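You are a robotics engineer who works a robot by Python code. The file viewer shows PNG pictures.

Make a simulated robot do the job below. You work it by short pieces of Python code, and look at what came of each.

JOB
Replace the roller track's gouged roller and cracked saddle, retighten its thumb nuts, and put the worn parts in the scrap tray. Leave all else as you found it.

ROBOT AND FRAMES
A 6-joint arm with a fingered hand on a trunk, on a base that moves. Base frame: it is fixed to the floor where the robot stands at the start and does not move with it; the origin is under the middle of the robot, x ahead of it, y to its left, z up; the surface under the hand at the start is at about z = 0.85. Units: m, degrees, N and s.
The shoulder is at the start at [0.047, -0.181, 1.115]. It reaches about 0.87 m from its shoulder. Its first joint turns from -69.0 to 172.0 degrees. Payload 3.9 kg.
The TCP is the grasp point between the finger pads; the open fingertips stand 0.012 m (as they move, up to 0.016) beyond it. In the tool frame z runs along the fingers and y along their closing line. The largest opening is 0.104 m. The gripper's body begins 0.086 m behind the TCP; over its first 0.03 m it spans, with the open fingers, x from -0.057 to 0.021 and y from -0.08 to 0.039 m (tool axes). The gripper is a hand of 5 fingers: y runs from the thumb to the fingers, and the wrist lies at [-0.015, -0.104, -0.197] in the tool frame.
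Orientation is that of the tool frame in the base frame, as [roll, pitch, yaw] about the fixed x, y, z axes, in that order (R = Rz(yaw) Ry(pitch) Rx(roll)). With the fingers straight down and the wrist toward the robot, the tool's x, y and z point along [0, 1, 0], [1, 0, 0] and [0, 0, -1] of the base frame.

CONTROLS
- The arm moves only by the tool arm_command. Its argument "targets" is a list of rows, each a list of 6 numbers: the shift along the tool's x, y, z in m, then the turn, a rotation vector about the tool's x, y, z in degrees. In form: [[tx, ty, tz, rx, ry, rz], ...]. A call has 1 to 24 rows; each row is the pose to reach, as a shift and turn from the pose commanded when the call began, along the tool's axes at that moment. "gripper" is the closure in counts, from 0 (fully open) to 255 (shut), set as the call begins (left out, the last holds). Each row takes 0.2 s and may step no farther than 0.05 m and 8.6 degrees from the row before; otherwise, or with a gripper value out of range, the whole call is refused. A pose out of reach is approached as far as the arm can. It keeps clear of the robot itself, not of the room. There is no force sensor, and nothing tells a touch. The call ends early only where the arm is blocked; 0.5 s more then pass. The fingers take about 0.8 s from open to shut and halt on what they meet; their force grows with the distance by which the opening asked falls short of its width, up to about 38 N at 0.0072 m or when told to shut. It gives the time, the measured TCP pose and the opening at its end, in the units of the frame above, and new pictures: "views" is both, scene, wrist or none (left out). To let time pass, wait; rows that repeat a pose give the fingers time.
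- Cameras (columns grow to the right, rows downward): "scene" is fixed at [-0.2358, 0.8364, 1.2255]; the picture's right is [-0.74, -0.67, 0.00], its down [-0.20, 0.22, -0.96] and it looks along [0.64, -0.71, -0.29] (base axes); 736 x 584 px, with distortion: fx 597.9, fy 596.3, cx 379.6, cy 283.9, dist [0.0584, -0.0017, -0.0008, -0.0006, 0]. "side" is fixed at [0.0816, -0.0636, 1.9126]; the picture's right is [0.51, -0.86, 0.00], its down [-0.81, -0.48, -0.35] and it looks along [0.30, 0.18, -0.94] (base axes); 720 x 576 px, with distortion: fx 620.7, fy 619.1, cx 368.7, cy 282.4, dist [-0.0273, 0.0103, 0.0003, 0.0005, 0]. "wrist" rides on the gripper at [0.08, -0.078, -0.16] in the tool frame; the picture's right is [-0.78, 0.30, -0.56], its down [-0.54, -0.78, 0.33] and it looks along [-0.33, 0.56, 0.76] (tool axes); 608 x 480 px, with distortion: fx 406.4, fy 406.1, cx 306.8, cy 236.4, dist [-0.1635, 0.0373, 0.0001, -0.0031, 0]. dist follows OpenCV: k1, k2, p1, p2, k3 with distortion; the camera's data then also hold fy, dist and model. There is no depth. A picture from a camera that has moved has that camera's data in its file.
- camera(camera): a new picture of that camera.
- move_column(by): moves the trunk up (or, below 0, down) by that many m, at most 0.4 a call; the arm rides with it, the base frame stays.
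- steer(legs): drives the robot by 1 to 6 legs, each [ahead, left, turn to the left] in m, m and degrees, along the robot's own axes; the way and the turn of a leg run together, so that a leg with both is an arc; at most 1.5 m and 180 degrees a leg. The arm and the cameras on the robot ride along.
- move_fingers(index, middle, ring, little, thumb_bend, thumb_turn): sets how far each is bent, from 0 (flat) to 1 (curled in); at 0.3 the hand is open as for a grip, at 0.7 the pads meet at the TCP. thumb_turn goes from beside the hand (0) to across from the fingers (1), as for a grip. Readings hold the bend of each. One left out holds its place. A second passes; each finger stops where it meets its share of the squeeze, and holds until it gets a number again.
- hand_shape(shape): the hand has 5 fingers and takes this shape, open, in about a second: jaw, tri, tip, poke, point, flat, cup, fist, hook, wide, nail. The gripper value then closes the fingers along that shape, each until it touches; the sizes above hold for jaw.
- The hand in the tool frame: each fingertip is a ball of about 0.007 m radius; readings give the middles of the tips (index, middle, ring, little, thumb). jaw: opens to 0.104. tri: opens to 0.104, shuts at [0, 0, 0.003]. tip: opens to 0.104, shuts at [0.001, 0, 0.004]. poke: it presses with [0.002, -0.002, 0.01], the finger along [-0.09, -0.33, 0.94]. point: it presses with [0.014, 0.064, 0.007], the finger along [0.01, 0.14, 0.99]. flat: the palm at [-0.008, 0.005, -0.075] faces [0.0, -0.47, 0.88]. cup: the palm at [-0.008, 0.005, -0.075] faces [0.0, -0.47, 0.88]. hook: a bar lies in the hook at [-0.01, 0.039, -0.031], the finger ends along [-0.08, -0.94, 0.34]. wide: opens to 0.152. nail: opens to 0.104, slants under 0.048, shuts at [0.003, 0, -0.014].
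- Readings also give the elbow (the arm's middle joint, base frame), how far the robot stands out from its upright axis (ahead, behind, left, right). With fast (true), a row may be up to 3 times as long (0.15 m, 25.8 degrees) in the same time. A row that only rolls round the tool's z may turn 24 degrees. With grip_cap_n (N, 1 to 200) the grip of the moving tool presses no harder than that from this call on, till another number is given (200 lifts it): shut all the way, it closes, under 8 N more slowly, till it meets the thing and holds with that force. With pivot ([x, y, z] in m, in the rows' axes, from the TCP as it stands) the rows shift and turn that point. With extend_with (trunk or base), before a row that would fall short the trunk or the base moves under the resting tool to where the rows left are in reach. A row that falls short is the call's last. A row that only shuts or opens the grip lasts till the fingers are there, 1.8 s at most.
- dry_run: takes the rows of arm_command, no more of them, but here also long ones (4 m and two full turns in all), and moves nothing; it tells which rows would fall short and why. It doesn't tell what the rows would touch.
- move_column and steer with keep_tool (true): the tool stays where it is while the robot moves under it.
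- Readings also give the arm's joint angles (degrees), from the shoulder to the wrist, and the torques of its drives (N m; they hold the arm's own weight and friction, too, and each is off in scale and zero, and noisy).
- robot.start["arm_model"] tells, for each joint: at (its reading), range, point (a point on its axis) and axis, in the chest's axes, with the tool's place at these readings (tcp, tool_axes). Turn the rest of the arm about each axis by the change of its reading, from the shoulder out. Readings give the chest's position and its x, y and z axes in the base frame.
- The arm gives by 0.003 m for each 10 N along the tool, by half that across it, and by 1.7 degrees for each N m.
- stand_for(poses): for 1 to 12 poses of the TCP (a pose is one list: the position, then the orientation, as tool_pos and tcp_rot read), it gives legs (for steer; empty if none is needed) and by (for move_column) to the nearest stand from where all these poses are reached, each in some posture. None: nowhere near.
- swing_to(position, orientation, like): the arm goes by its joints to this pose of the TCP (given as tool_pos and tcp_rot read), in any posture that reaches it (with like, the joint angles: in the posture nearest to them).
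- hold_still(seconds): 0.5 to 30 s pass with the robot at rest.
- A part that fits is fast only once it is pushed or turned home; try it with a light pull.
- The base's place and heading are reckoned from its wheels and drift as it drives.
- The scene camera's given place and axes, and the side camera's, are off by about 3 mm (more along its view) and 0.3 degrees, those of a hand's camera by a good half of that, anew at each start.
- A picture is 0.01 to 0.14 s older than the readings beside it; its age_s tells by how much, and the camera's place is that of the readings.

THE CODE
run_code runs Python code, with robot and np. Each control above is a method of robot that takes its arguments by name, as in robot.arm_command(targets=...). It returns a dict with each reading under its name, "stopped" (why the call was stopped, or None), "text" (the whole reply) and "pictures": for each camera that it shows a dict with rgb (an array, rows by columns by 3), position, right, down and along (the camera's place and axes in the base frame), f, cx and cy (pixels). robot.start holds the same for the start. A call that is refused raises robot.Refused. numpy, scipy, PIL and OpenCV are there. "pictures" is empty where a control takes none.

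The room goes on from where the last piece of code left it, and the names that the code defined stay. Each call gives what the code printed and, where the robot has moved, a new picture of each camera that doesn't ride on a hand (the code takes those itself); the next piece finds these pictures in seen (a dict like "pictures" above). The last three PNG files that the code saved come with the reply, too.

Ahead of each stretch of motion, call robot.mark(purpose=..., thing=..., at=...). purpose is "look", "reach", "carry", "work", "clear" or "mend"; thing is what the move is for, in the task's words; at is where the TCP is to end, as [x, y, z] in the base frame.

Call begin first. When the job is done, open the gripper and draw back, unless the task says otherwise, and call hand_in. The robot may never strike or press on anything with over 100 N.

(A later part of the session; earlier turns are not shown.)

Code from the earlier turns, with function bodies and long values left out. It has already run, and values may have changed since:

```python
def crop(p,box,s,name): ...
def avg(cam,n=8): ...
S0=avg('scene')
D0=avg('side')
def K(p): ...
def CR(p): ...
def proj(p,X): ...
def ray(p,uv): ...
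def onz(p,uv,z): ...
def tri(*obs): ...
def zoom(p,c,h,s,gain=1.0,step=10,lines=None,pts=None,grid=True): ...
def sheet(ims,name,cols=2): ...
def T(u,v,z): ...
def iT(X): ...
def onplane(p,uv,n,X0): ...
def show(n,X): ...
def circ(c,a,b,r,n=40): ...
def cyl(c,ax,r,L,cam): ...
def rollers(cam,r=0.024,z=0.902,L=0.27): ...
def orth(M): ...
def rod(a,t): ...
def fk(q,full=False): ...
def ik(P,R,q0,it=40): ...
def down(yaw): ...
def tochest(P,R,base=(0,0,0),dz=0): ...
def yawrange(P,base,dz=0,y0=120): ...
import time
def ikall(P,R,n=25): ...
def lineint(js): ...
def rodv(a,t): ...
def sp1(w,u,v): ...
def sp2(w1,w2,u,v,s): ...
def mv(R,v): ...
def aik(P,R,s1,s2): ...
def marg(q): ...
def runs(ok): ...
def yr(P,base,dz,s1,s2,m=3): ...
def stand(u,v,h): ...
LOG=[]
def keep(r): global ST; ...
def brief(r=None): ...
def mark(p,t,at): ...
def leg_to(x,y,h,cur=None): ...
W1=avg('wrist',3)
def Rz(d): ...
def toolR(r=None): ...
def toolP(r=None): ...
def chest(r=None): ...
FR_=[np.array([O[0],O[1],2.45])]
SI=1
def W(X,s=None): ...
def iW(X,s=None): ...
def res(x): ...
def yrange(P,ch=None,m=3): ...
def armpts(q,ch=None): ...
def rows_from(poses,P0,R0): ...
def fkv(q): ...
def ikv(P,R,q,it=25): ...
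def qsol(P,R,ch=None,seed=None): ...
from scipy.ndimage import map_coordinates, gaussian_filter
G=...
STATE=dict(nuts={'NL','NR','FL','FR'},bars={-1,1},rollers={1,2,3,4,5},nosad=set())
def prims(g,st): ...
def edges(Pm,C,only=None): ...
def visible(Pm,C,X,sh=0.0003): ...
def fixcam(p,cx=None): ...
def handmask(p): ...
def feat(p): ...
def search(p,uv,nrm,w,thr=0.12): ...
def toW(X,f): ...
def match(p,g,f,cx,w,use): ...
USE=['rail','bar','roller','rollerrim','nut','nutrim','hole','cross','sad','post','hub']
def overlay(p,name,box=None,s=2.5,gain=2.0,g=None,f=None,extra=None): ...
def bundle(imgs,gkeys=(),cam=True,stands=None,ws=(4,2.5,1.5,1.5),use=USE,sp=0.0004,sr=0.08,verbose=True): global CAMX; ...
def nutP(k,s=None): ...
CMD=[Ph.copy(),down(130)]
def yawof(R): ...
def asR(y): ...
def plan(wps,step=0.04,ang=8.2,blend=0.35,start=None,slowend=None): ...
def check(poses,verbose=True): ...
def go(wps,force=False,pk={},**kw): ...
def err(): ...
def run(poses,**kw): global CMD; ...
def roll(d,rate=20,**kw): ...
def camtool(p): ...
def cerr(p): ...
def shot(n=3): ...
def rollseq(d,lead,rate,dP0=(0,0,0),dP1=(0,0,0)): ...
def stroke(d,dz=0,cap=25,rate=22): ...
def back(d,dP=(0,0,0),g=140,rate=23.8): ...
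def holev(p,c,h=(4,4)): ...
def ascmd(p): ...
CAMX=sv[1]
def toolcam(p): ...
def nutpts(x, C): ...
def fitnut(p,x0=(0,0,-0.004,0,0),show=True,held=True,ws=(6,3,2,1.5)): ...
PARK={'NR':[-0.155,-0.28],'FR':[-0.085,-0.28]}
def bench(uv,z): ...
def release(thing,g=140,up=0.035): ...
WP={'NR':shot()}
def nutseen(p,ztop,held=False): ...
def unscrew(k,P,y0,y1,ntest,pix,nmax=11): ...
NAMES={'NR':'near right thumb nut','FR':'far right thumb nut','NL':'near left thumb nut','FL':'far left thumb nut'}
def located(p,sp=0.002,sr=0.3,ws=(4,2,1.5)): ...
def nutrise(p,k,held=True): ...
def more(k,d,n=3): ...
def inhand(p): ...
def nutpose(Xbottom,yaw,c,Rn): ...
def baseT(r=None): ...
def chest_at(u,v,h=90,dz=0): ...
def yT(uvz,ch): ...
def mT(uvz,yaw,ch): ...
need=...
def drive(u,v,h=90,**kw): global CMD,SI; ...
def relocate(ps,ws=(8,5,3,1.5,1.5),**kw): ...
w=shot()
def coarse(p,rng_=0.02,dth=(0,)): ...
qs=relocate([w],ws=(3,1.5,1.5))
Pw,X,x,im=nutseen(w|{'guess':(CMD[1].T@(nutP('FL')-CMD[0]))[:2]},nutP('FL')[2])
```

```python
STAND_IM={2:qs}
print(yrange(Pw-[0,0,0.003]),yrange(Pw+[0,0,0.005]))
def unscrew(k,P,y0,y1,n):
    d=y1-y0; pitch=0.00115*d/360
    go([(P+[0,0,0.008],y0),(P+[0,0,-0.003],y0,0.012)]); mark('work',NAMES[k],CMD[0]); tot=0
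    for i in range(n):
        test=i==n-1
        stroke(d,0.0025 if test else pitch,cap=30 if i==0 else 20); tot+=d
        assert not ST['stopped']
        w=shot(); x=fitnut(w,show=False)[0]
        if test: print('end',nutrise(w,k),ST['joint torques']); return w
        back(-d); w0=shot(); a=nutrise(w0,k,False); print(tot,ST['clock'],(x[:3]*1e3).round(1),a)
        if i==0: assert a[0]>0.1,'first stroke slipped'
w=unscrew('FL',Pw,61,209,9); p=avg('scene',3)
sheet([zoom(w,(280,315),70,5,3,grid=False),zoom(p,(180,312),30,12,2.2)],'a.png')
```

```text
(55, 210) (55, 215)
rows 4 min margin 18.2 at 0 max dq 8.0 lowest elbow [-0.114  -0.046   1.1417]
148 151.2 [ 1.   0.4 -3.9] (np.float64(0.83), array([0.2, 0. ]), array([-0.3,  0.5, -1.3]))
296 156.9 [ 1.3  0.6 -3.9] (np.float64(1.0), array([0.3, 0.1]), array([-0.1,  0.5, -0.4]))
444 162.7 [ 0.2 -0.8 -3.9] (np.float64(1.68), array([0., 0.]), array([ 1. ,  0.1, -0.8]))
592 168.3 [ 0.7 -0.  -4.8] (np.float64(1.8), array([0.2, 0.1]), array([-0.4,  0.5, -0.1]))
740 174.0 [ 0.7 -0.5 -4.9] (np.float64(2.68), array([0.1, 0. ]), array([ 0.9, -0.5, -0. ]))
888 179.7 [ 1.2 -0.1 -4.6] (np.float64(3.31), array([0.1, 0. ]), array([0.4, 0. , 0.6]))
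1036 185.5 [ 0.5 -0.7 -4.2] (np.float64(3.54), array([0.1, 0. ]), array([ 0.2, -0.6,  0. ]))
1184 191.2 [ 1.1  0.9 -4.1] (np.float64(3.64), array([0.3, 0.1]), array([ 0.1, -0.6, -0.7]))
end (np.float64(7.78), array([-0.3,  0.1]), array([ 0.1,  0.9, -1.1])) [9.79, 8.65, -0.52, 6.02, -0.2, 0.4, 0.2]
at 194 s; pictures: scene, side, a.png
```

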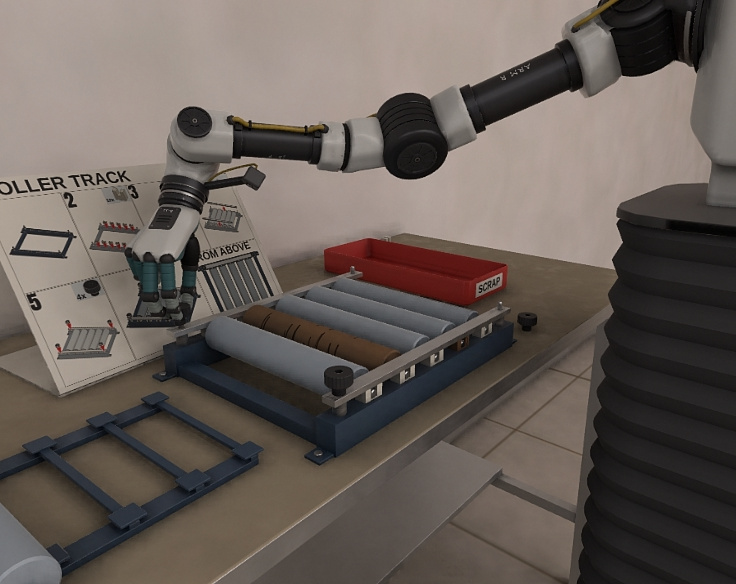

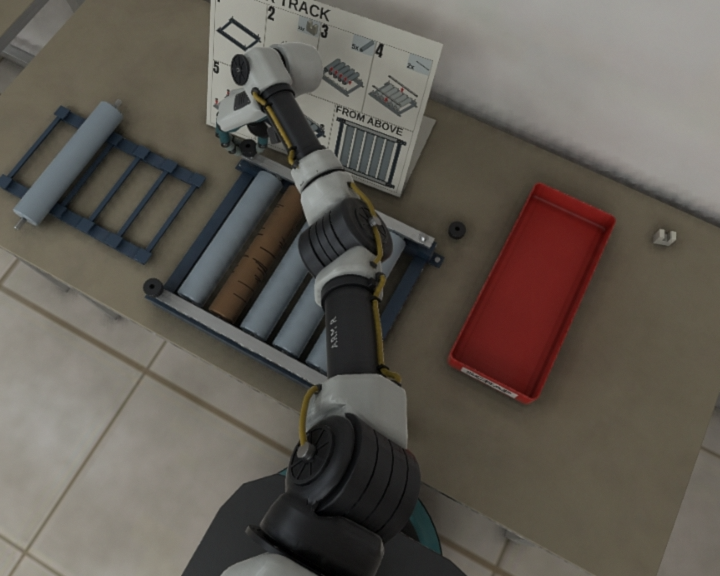

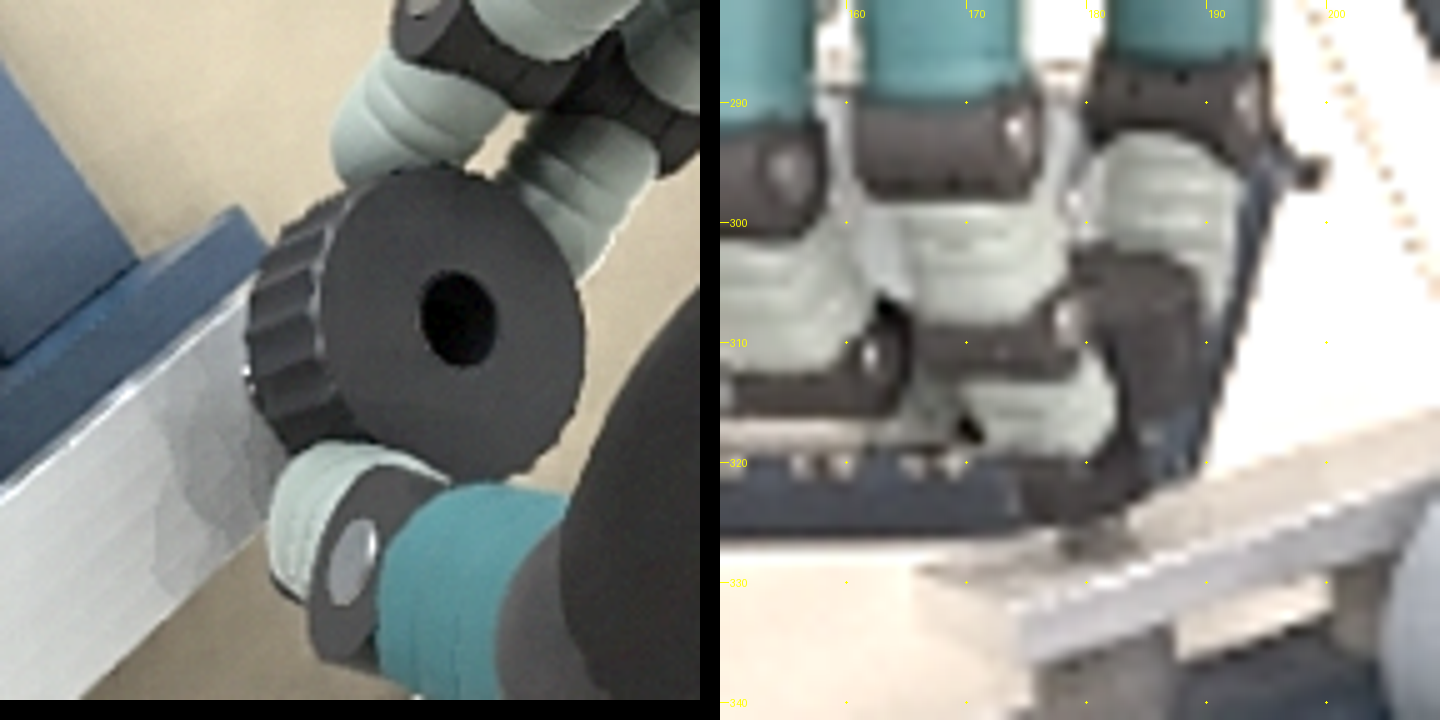

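```python
PARK['FL']=[0.06,0.226]; PARK['NL']=[-0.09,0.226]
def H(y): return y+FR_[SI][2]
mark('carry',NAMES['FL'],bench(PARK['FL'],0.023))
go([(CMD[0]+[0,0,0.018],CMD[1],0.008)]); STATE['nuts'].discard('FL')
w=shot(); c,Rn,im=inhand(w); im.save('a.png')
P,R=nutpose(bench(PARK['FL'],-0.0005),H(92),c,np.eye(3))
go([(bench([0.08,0.22],0.115),H(130)),(P+[0,0,0.06],R),(P+[0,0,0.012],R),(P,R,0.008)]); brief()
w=shot(); inhand(w); crop(w,(0,0,608,480),1.6,'b.png')
```

```text
rows 4 min margin 37.1 at 3 max dq 2.0 lowest elbow [-0.0183 -0.1241  1.173 ]
nut in hand [ 0.4  0.1 -4.4] [ 0.7 -0.6] fit 0.2
rows 18 min margin 27.1 at 13 max dq 14.0 lowest elbow [-0.1204 -0.1153  1.0706]
t 199.7 stop None pos [0.3928, 0.4855, 0.8724] rot [-180.0, 0.1, 95.7] w 0.0204 
  q [34.1, 20.3, 0.0, 53.0, -19.7, -80.6, 79.7] tq [10.54, 3.67, -0.66, 5.27, -0.75, 0.28, 0.21] base [-0.0981, -0.0567, 93.8] chest [-0.0899, -0.0863, 1.3137]
nut in hand [ 0.6 -1.5 -6.9] [0.4 0.5] fit 0.19
at 200 s; pictures: scene, side, a.png, b.png
```

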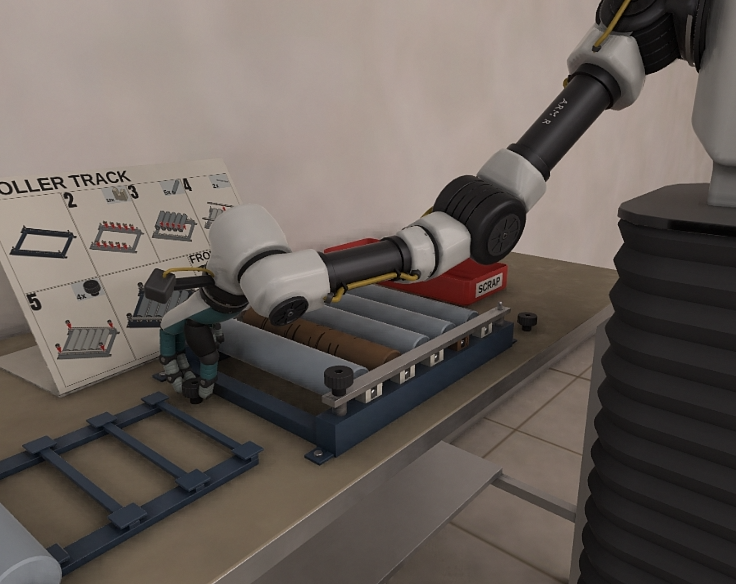

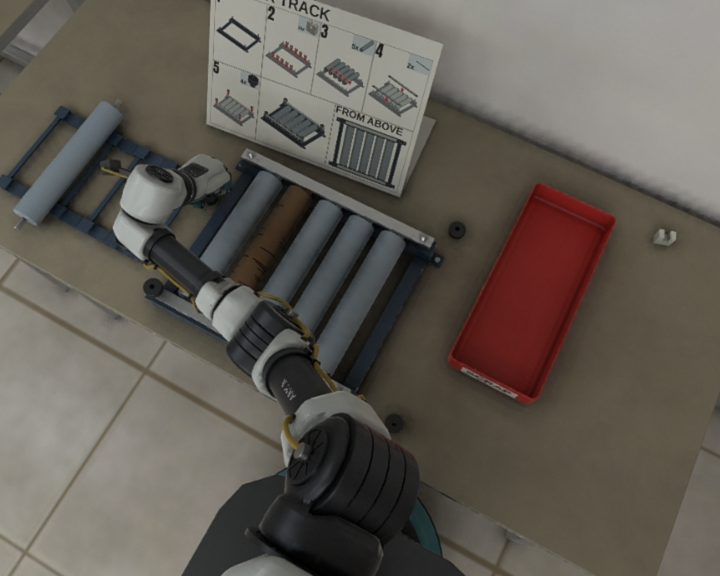

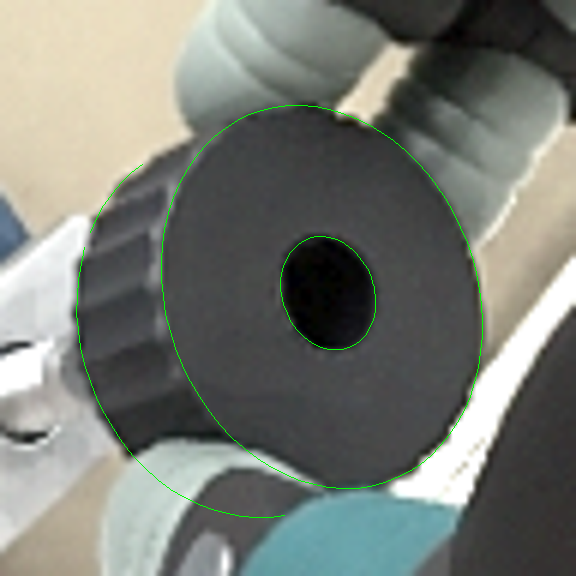

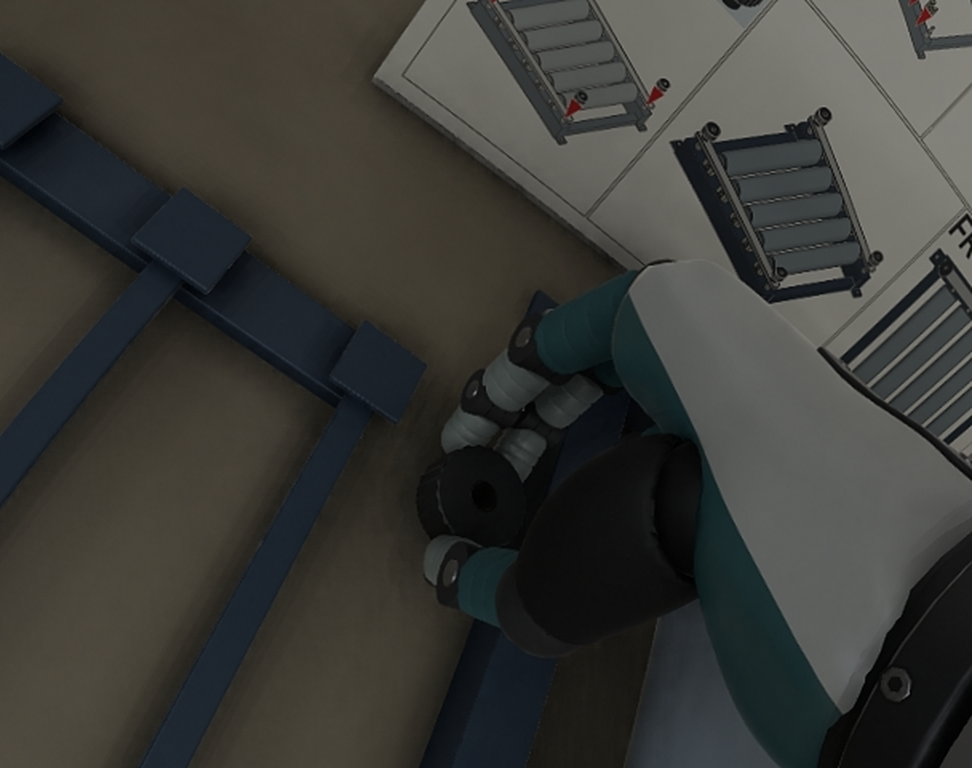

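```python
release(NAMES['FL'],up=0.05); WP['FL']=shot()
Pn=nutP('NL'); mark('reach',NAMES['NL'],Pn); print(yrange(Pn),yrange(Pn+[0,0,0.025]))
go([(bench([0.0,0.21],0.125),98),(Pn+[0,0,0.03],98)]); w=shot()
STAND_IM[2]=relocate([WP['FL'],w],ws=(3,1.5,1.5)); Pn=nutP('NL')
Pw,X,x,im=nutseen(w,Pn[2]); print(Pw,Pn); overlay(ascmd(w),'a.png',(0,0,608,480),2)
```

```text
(85, 275) (90, 270)
rows 8 min margin 6.9 at 7 max dq 9.0 lowest elbow [-0.2981 -0.1144  1.0274]
{}
cam mm/deg [ 0.1453 -0.319  -2.5354] [-0.01    0.1872 -0.0826] +- [2. 2. 2.]
stand 2 [0.3459 0.2615 3.442 ] +- [0.0007 0.0006 0.1068]
  n 16 med 0.55 [-0.1 -0.   0.1] [ 0.   -0.01  0.04]
  n 359 med 0.34 [-0.3  0.3  0.5] [-0.19 -0.12 -0.1 ]
shift [0.0001 0.0016 0.2736]
[0.1862 0.4303 0.9408] [0.183  0.4306 0.9408]
at 204 s; pictures: scene, side, a.png
```

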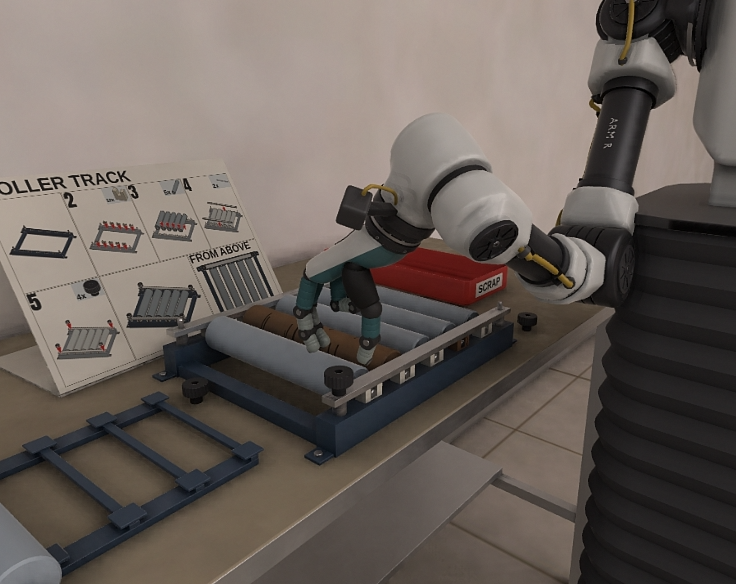

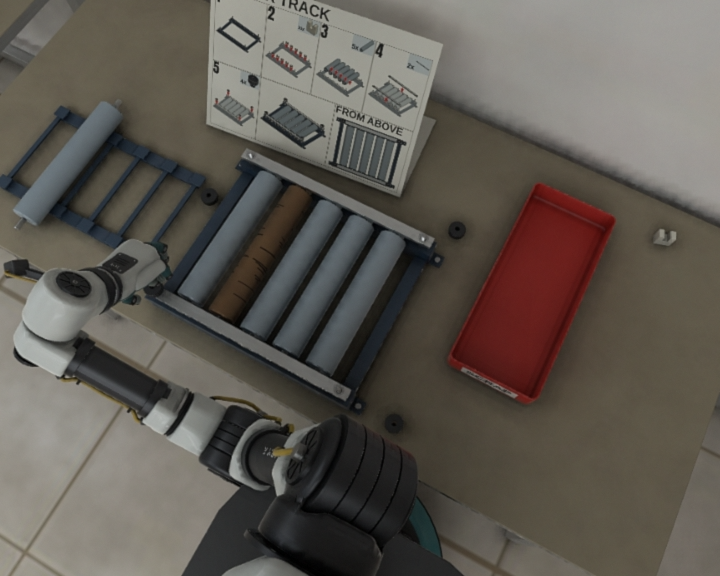

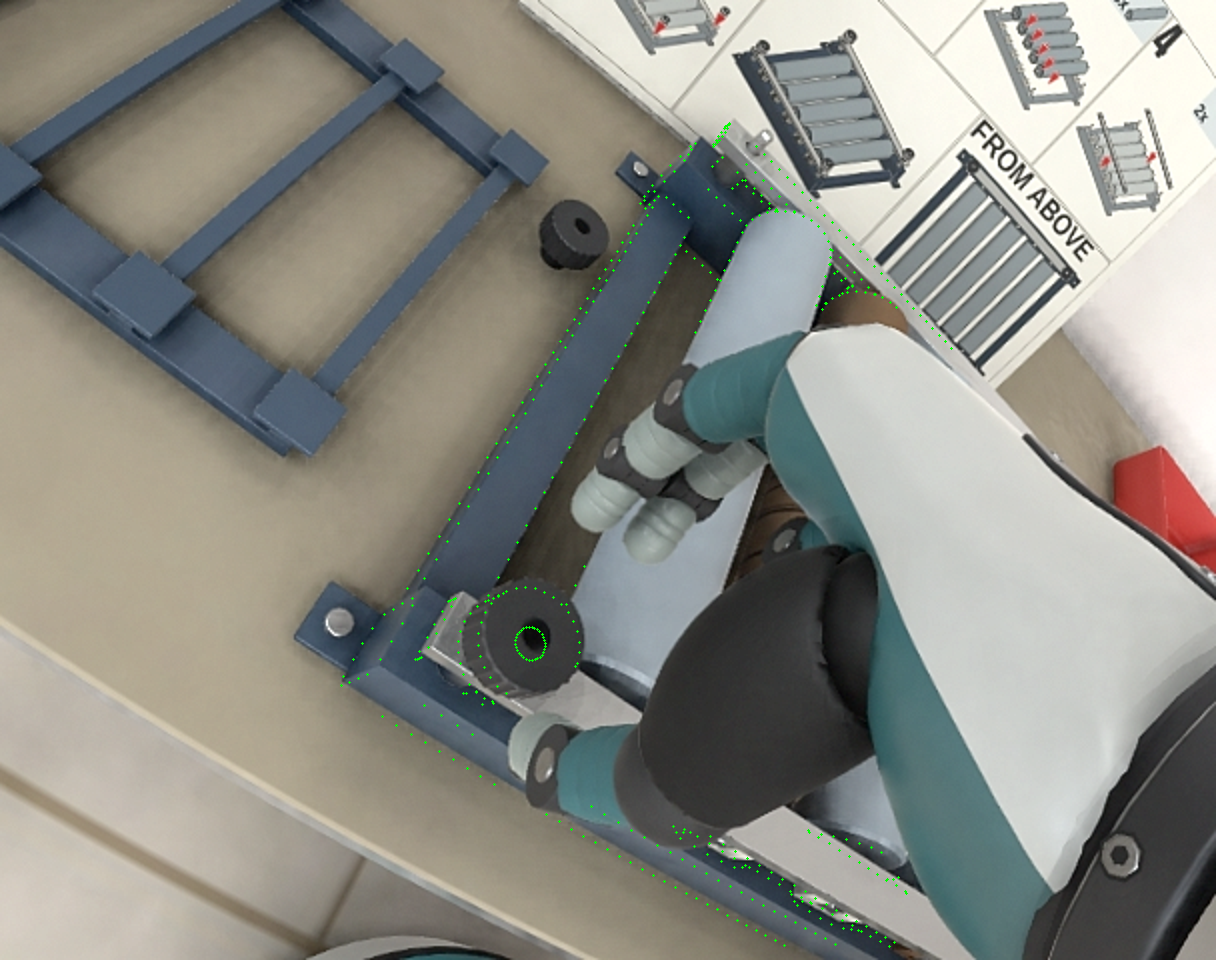

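```python
brief(); print(err(),cerr(w),cerr(WP['FL']))
for r in LOG[-8:]: print(r['clock'],r['chest position'],r['robot x, y, heading'],r['trunk travel left (down, up)'],r['chest axes'][0])
FR_[SI]=np.array([0.3459,0.2599,3.1684]); coarse(w,0.008); q=relocate([w],ws=(3,1.5,1.5)); overlay(ascmd(w),'a.png',(0,0,608,480),2); print(nutP('NL'),nutP('FL'))
```

```text
t 203.9 stop None pos [0.1829, 0.4285, 0.9691] rot [-180.0, 0.0, 98.2] w 0.0476 
  q [25.2, -3.9, 0.0, 91.4, -43.2, -108.2, 70.3] tq [10.54, 0.6, -0.86, 5.86, -0.87, 0.2, 0.15] base [-0.0981, -0.0567, 93.8] chest [-0.0902, -0.0865, 1.312]
(array([-0.8, -1.2, -1.7]), array([-0. ,  0. ,  0.2])) (array([-2.22, -1.32, -0.8 ]), array([-0.02, -0.04,  0.08])) (array([207.1 ,  57.01, -47.72]), array([-0.09,  0.03, -2.28]))
185.5 [-0.0886, -0.0863, 1.313] [-0.0982, -0.0567, 93.8] [-0.415, 0.042] [-0.069, 0.9976, -0.0072]
188.4 [-0.0864, -0.0884, 1.312] [-0.0982, -0.0567, 93.7] [-0.415, 0.042] [-0.0689, 0.9976, -0.0066]
191.2 [-0.0886, -0.086, 1.3139] [-0.0982, -0.0567, 93.8] [-0.415, 0.042] [-0.069, 0.9976, -0.0071]
194.1 [-0.088, -0.087, 1.3128] [-0.0982, -0.0567, 93.7] [-0.415, 0.042] [-0.0686, 0.9976, -0.0067]
195.2 [-0.0877, -0.0874, 1.3127] [-0.0981, -0.0566, 93.8] [-0.415, 0.042] [-0.069, 0.9976, -0.0064]
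199.7 [-0.0899, -0.0863, 1.3137] [-0.0981, -0.0567, 93.8] [-0.415, 0.042] [-0.0689, 0.9976, -0.0063]
201.7 [-0.0895, -0.086, 1.3137] [-0.0981, -0.0567, 93.8] [-0.415, 0.042] [-0.0689, 0.9976, -0.0066]
203.9 [-0.0902, -0.0865, 1.312] [-0.0981, -0.0567, 93.8] [-0.415, 0.042] [-0.0689, 0.9976, -0.0066]
coarse 0.379 [0.003 0.001 0.   ]
{}
cam mm/deg [ 0.1453 -0.319  -2.5354] [-0.01    0.1872 -0.0826] +- [2. 2. 2.]
stand 2 [0.3483 0.2616 3.4454] +- [0.0007 0.0008 0.1229]
  n 470 med 0.3 [-0.4  0.2  0.6] [-0.06 -0.04 -0.03]
shift [-0.0006  0.0007  0.277 ]
[0.1853 0.4307 0.9408] [0.4898 0.449  0.9408]
at 204 s; pictures: a.png
```

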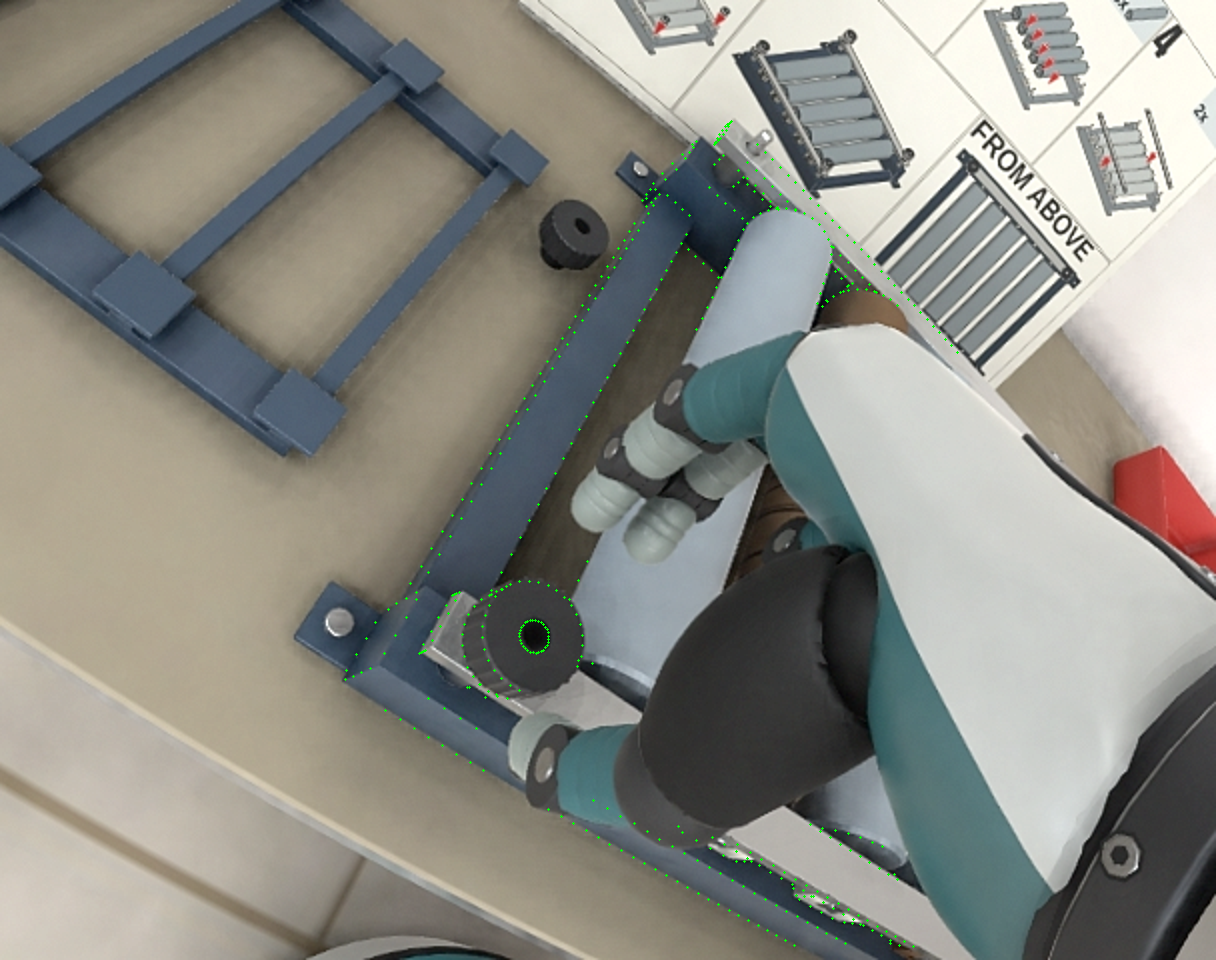

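```python
STAND_IM[2]=qs+q
w=unscrew('NL',np.array([0.1856,0.4305,Pn[2]]),98,266,8); p=avg('scene',3)
sheet([zoom(w,(280,315),70,5,3,grid=False),zoom(p,(338,375),36,10,2.2)],'a.png')
```

```text
rows 3 min margin 8.2 at 0 max dq 2.0 lowest elbow [-0.2991 -0.1258  1.0197]
168 211.0 [ 0.8  0.4 -5.1] (np.float64(0.55), array([-0.1, -0.1]), array([ 0.4, -0.5, -0.5]))
336 216.3 [ 1.7 -0.6 -6.4] (np.float64(1.45), array([-0.1, -0.1]), array([ 1. , -0.9, -1.2]))
504 221.8 [ 3.3 -0.  -5.4] (np.float64(1.68), array([-0., -0.]), array([ 1.3, -0.8, -0.9]))
672 227.4 [ 1.  -0.4 -5.7] (np.float64(2.01), array([-0.1, -0.1]), array([ 0.8, -0.9, -0.1]))
840 232.9 [ 0.8 -0.2 -5.7] (np.float64(2.86), array([-0., -0.]), array([ 0.7, -1.4, -1.6]))
1008 238.6 [ 0.2  0.4 -4.9] (np.float64(3.1), array([-0.1, -0.1]), array([ 1.1, -1.5, -0.4]))
1176 244.0 [ 1.4 -0.6 -6.4] (np.float64(4.0), array([0., 0.]), array([ 1.1, -1.3, -0.5]))
end (np.float64(4.9), array([-0.3, -0.3]), array([-0.1,  0.4, -1.2])) [10.65, 5.56, -0.85, 5.77, -0.39, -0.2, 0.19]
at 247 s; pictures: scene, side, a.png
```

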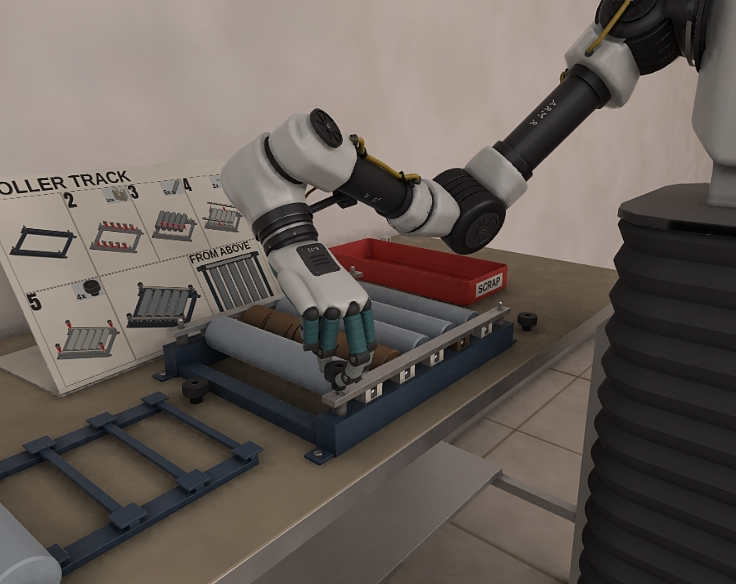

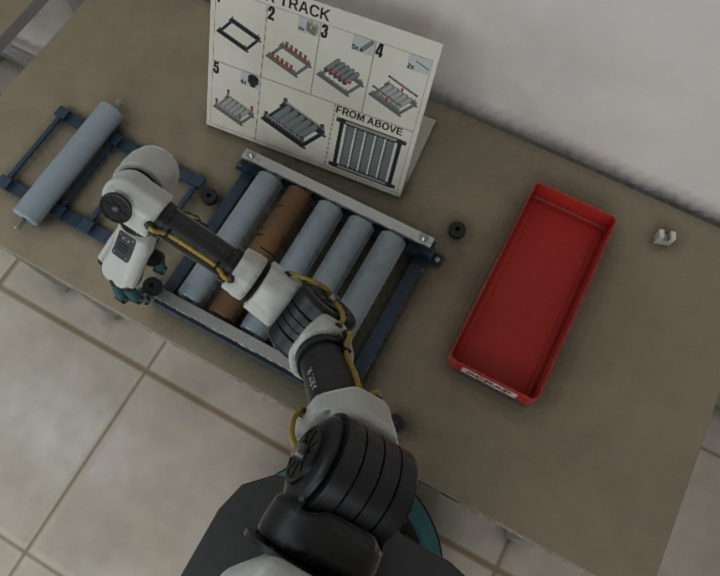

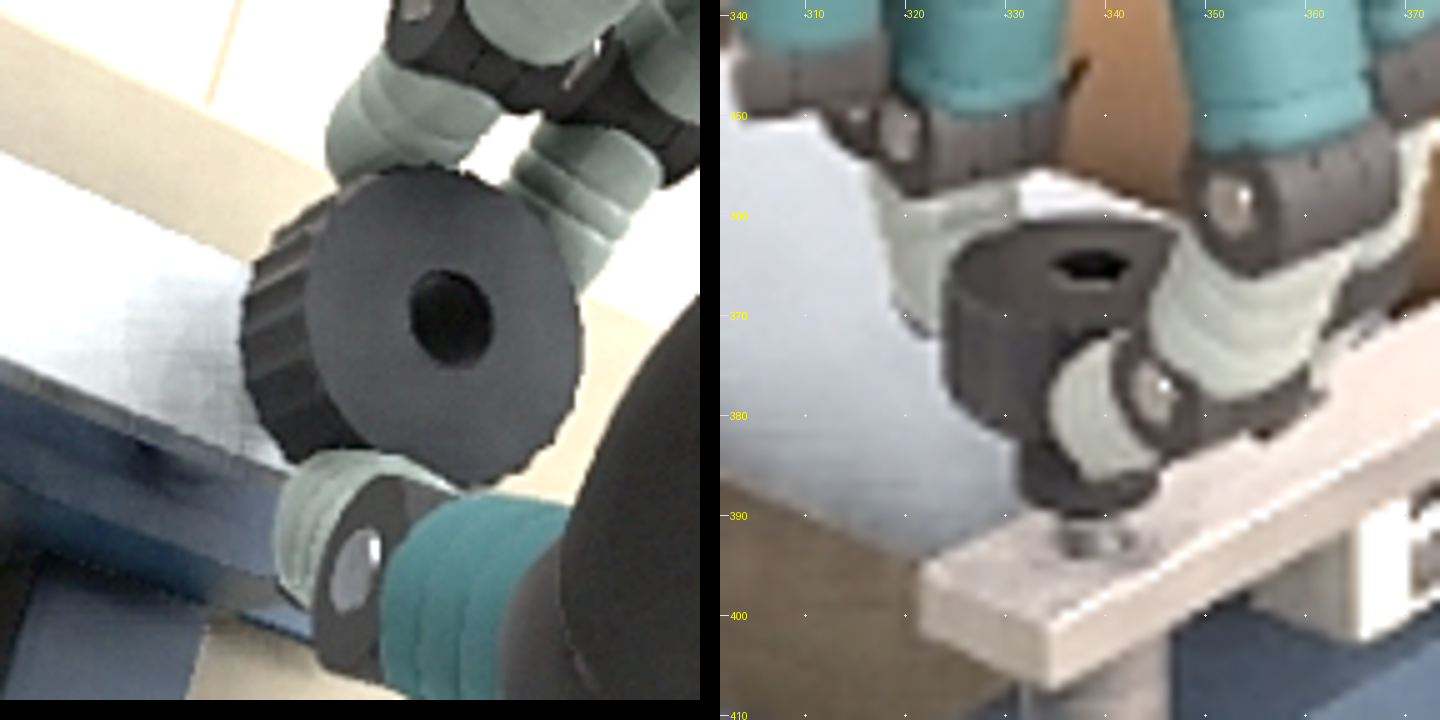

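```python
PARK['NL']=[-0.082,0.223]
mark('carry',NAMES['NL'],bench(PARK['NL'],0.023))
go([(CMD[0]+[0,0,0.018],H(262),0.008)]); STATE['nuts'].discard('NL')
w=shot(); c,Rn,im=inhand(w)
P,R=nutpose(bench(PARK['NL'],0.0005),H(255),c+[0,0,0.001],np.eye(3))
go([(bench([-0.095,0.218],0.112),H(256)),(P+[0,0,0.06],R),(P+[0,0,0.012],R),(P,R,0.008)]); brief()
w=shot(); inhand(w); crop(w,(0,0,608,480),1.6,'b.png'); p=avg('scene',3); zoom(p,proj(S0,T(*PARK['NL'],0.87)),45,8,2.2).save('a.png')
```

```text
rows 4 min margin 7.9 at 3 max dq 1.0 lowest elbow [-0.1156 -0.121   1.0733]
nut in hand [ 1.7 -0.9 -5.5] [ 1.6 -2.2] fit 0.24
rows 7 min margin 8.4 at 0 max dq 10.0 lowest elbow [-0.1092 -0.1139  1.0825]
t 249.9 stop None pos [0.2504, 0.4818, 0.8724] rot [-179.9, 0.1, -101.3] w 0.0191 
  q [41.4, 27.8, 0.0, 50.5, 57.6, -95.0, -88.9] tq [10.79, 4.79, -0.73, 5.69, -0.31, 0.09, 0.12] base [-0.0981, -0.0567, 93.8] chest [-0.0881, -0.0877, 1.3127]
nut in hand [ 2.  -1.6 -6.4] [ 2.1 -2.1] fit 0.23
at 250 s; pictures: scene, side, b.png, a.png
```

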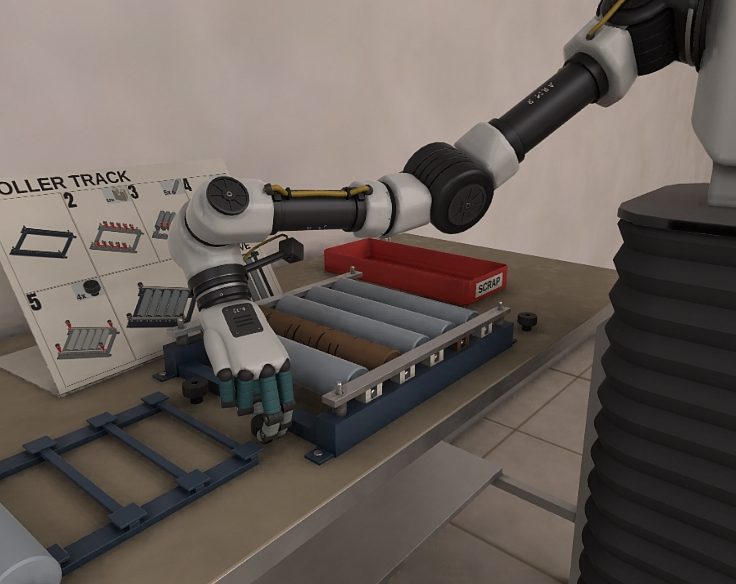

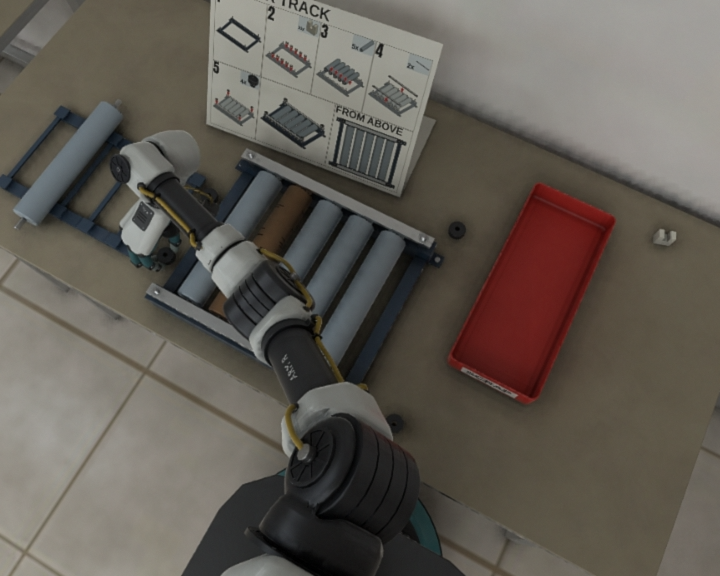

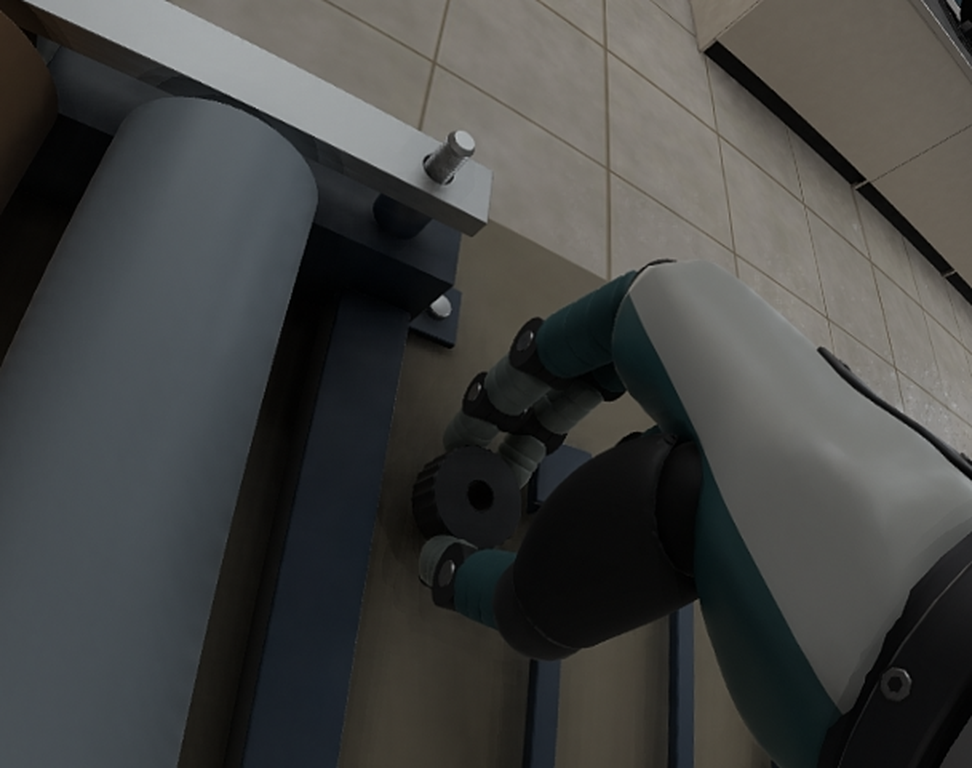

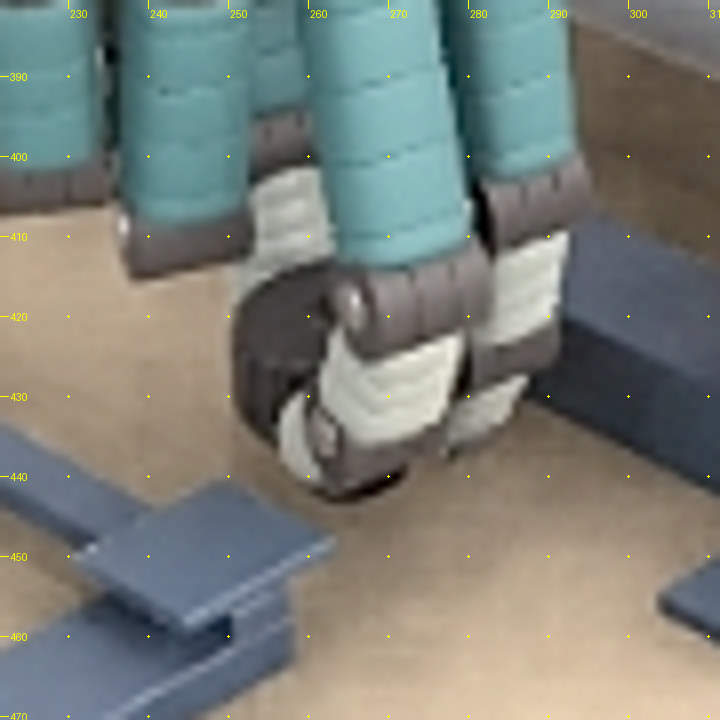

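```python
release(NAMES['NL'],up=0.05); WP['NL']=shot()
G.update(ku=-0.010,kv=0.2655,kp=0.0655,kd=0.090,kz=0.018,kpu=0.011,kpv=0.0125,kth=0.0,ktw=0.004,ktz=0.014,krw=0.010,krz=0.008,su=-0.008,sv=0.495,sz=0.033)
prims0=prims
def prims(g,st):
    Pm=prims0(g,st); z0=g['z0']
    for i in range(6):
        v=g['kv']+i*g['kp']
        for s in (-1,1): Pm.append(('box',np.array([g['ku']+s*g['kd'],v,z0+g['kz']-0.001]),np.array([g['kpu'],g['kpv'],0.001]),'pad'))
        Pm.append(('box',np.array([g['ku'],v,z0+(g['ktz']+g['krz'])/2]),np.array([g['kd']-g['kpu'],g['ktw'],(g['ktz']-g['krz'])/2]),'cross'))
    for s in (-1,1): Pm.append(('box',np.array([g['ku']+s*g['kd'],g['kv']+2.5*g['kp'],z0+g['krz']/2]),np.array([g['krw'],2.5*g['kp']+0.005,g['krz']/2]),'rail'))
    if 0 in st.get('spare',{0}): Pm.append(('cyl',np.array([g['su'],g['sv'],z0+g['sz']]),0,g['rr'],g['lro'],'roller'))
    for b in st.get('parked',()): Pm.append(('box',np.array([b[0],b[1],z0+g['kz']+g['tb']/2]),np.array([g['lb'],g['wb'],g['tb']/2]),'obst'))
    return Pm
USE=USE+['pad']
STATE['spare']={0}; STATE['parked']=set()
t=time.time()
ims=[S0,D0,W1]+STAND_IM[2]+[ascmd(WP['FL'])]
bundle(ims,gkeys=['ku','kv','kp','kd','kz','kpu','kpv','ktw','ktz','krw','krz','su','sv','sz'],cam=False,stands=[],sp=0.001,sr=0.15,ws=(3,2,1.5)); print(time.time()-t)
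overlay(STAND_IM[2][1],'a.png',(0,0,360,300),3.5); overlay(D0,'b.png',(0,80,240,290),5)
```

```text
{'ku': (np.float64(-0.0097), np.float64(0.0001)), 'kv': (np.float64(0.2659), np.float64(0.0001)), 'kp': (np.float64(0.0663), np.float64(0.0)), 'kd': (np.float64(0.0903), np.float64(0.0001)), 'kz': (np.float64(0.018), np.float64(0.005)), 'kpu': (np.float64(0.011), np.float64(0.0002)), 'kpv': (np.float64(0.0125), np.float64(0.005)), 'ktw': (np.float64(0.0046), np.float64(0.0)), 'ktz': (np.float64(0.0123), np.float64(0.0001)), 'krw': (np.float64(0.0119), np.float64(0.0001)), 'krz': (np.float64(0.007), np.float64(0.0001)), 'su': (np.float64(-0.0066), np.float64(0.0003)), 'sv': (np.float64(0.4954), np.float64(0.0002)), 'sz': (np.float64(0.0324), np.float64(0.0002))}
cam mm/deg [ 0.1453 -0.319  -2.5354] [-0.01    0.1872 -0.0826] +- [2. 2. 2.]
  n 1834 med 0.18 [-1.  -1.6 -0.7] [-0.37  0.05 -0.18]
  n 2425 med 0.25 [-2.3  2.3 -1.1] [0.03 0.13 0.06]
  n 1528 med 0.19 [ 0.   0.5 -0.2] [ 0.02  0.11 -0.08]
  n 194 med 0.33 [-1.8 -1.2 -0.2] [ 0.1  -0.05 -0.12]
  n 866 med 0.23 [-0.8  0.5  1. ] [-0.04  0.02 -0.06]
  n 207 med 0.23 [ 0.2  0.2 -0.8] [ 0.06 -0.01 -0.34]
87.25862789154053
at 252 s; pictures: scene, side, a.png, b.png
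```

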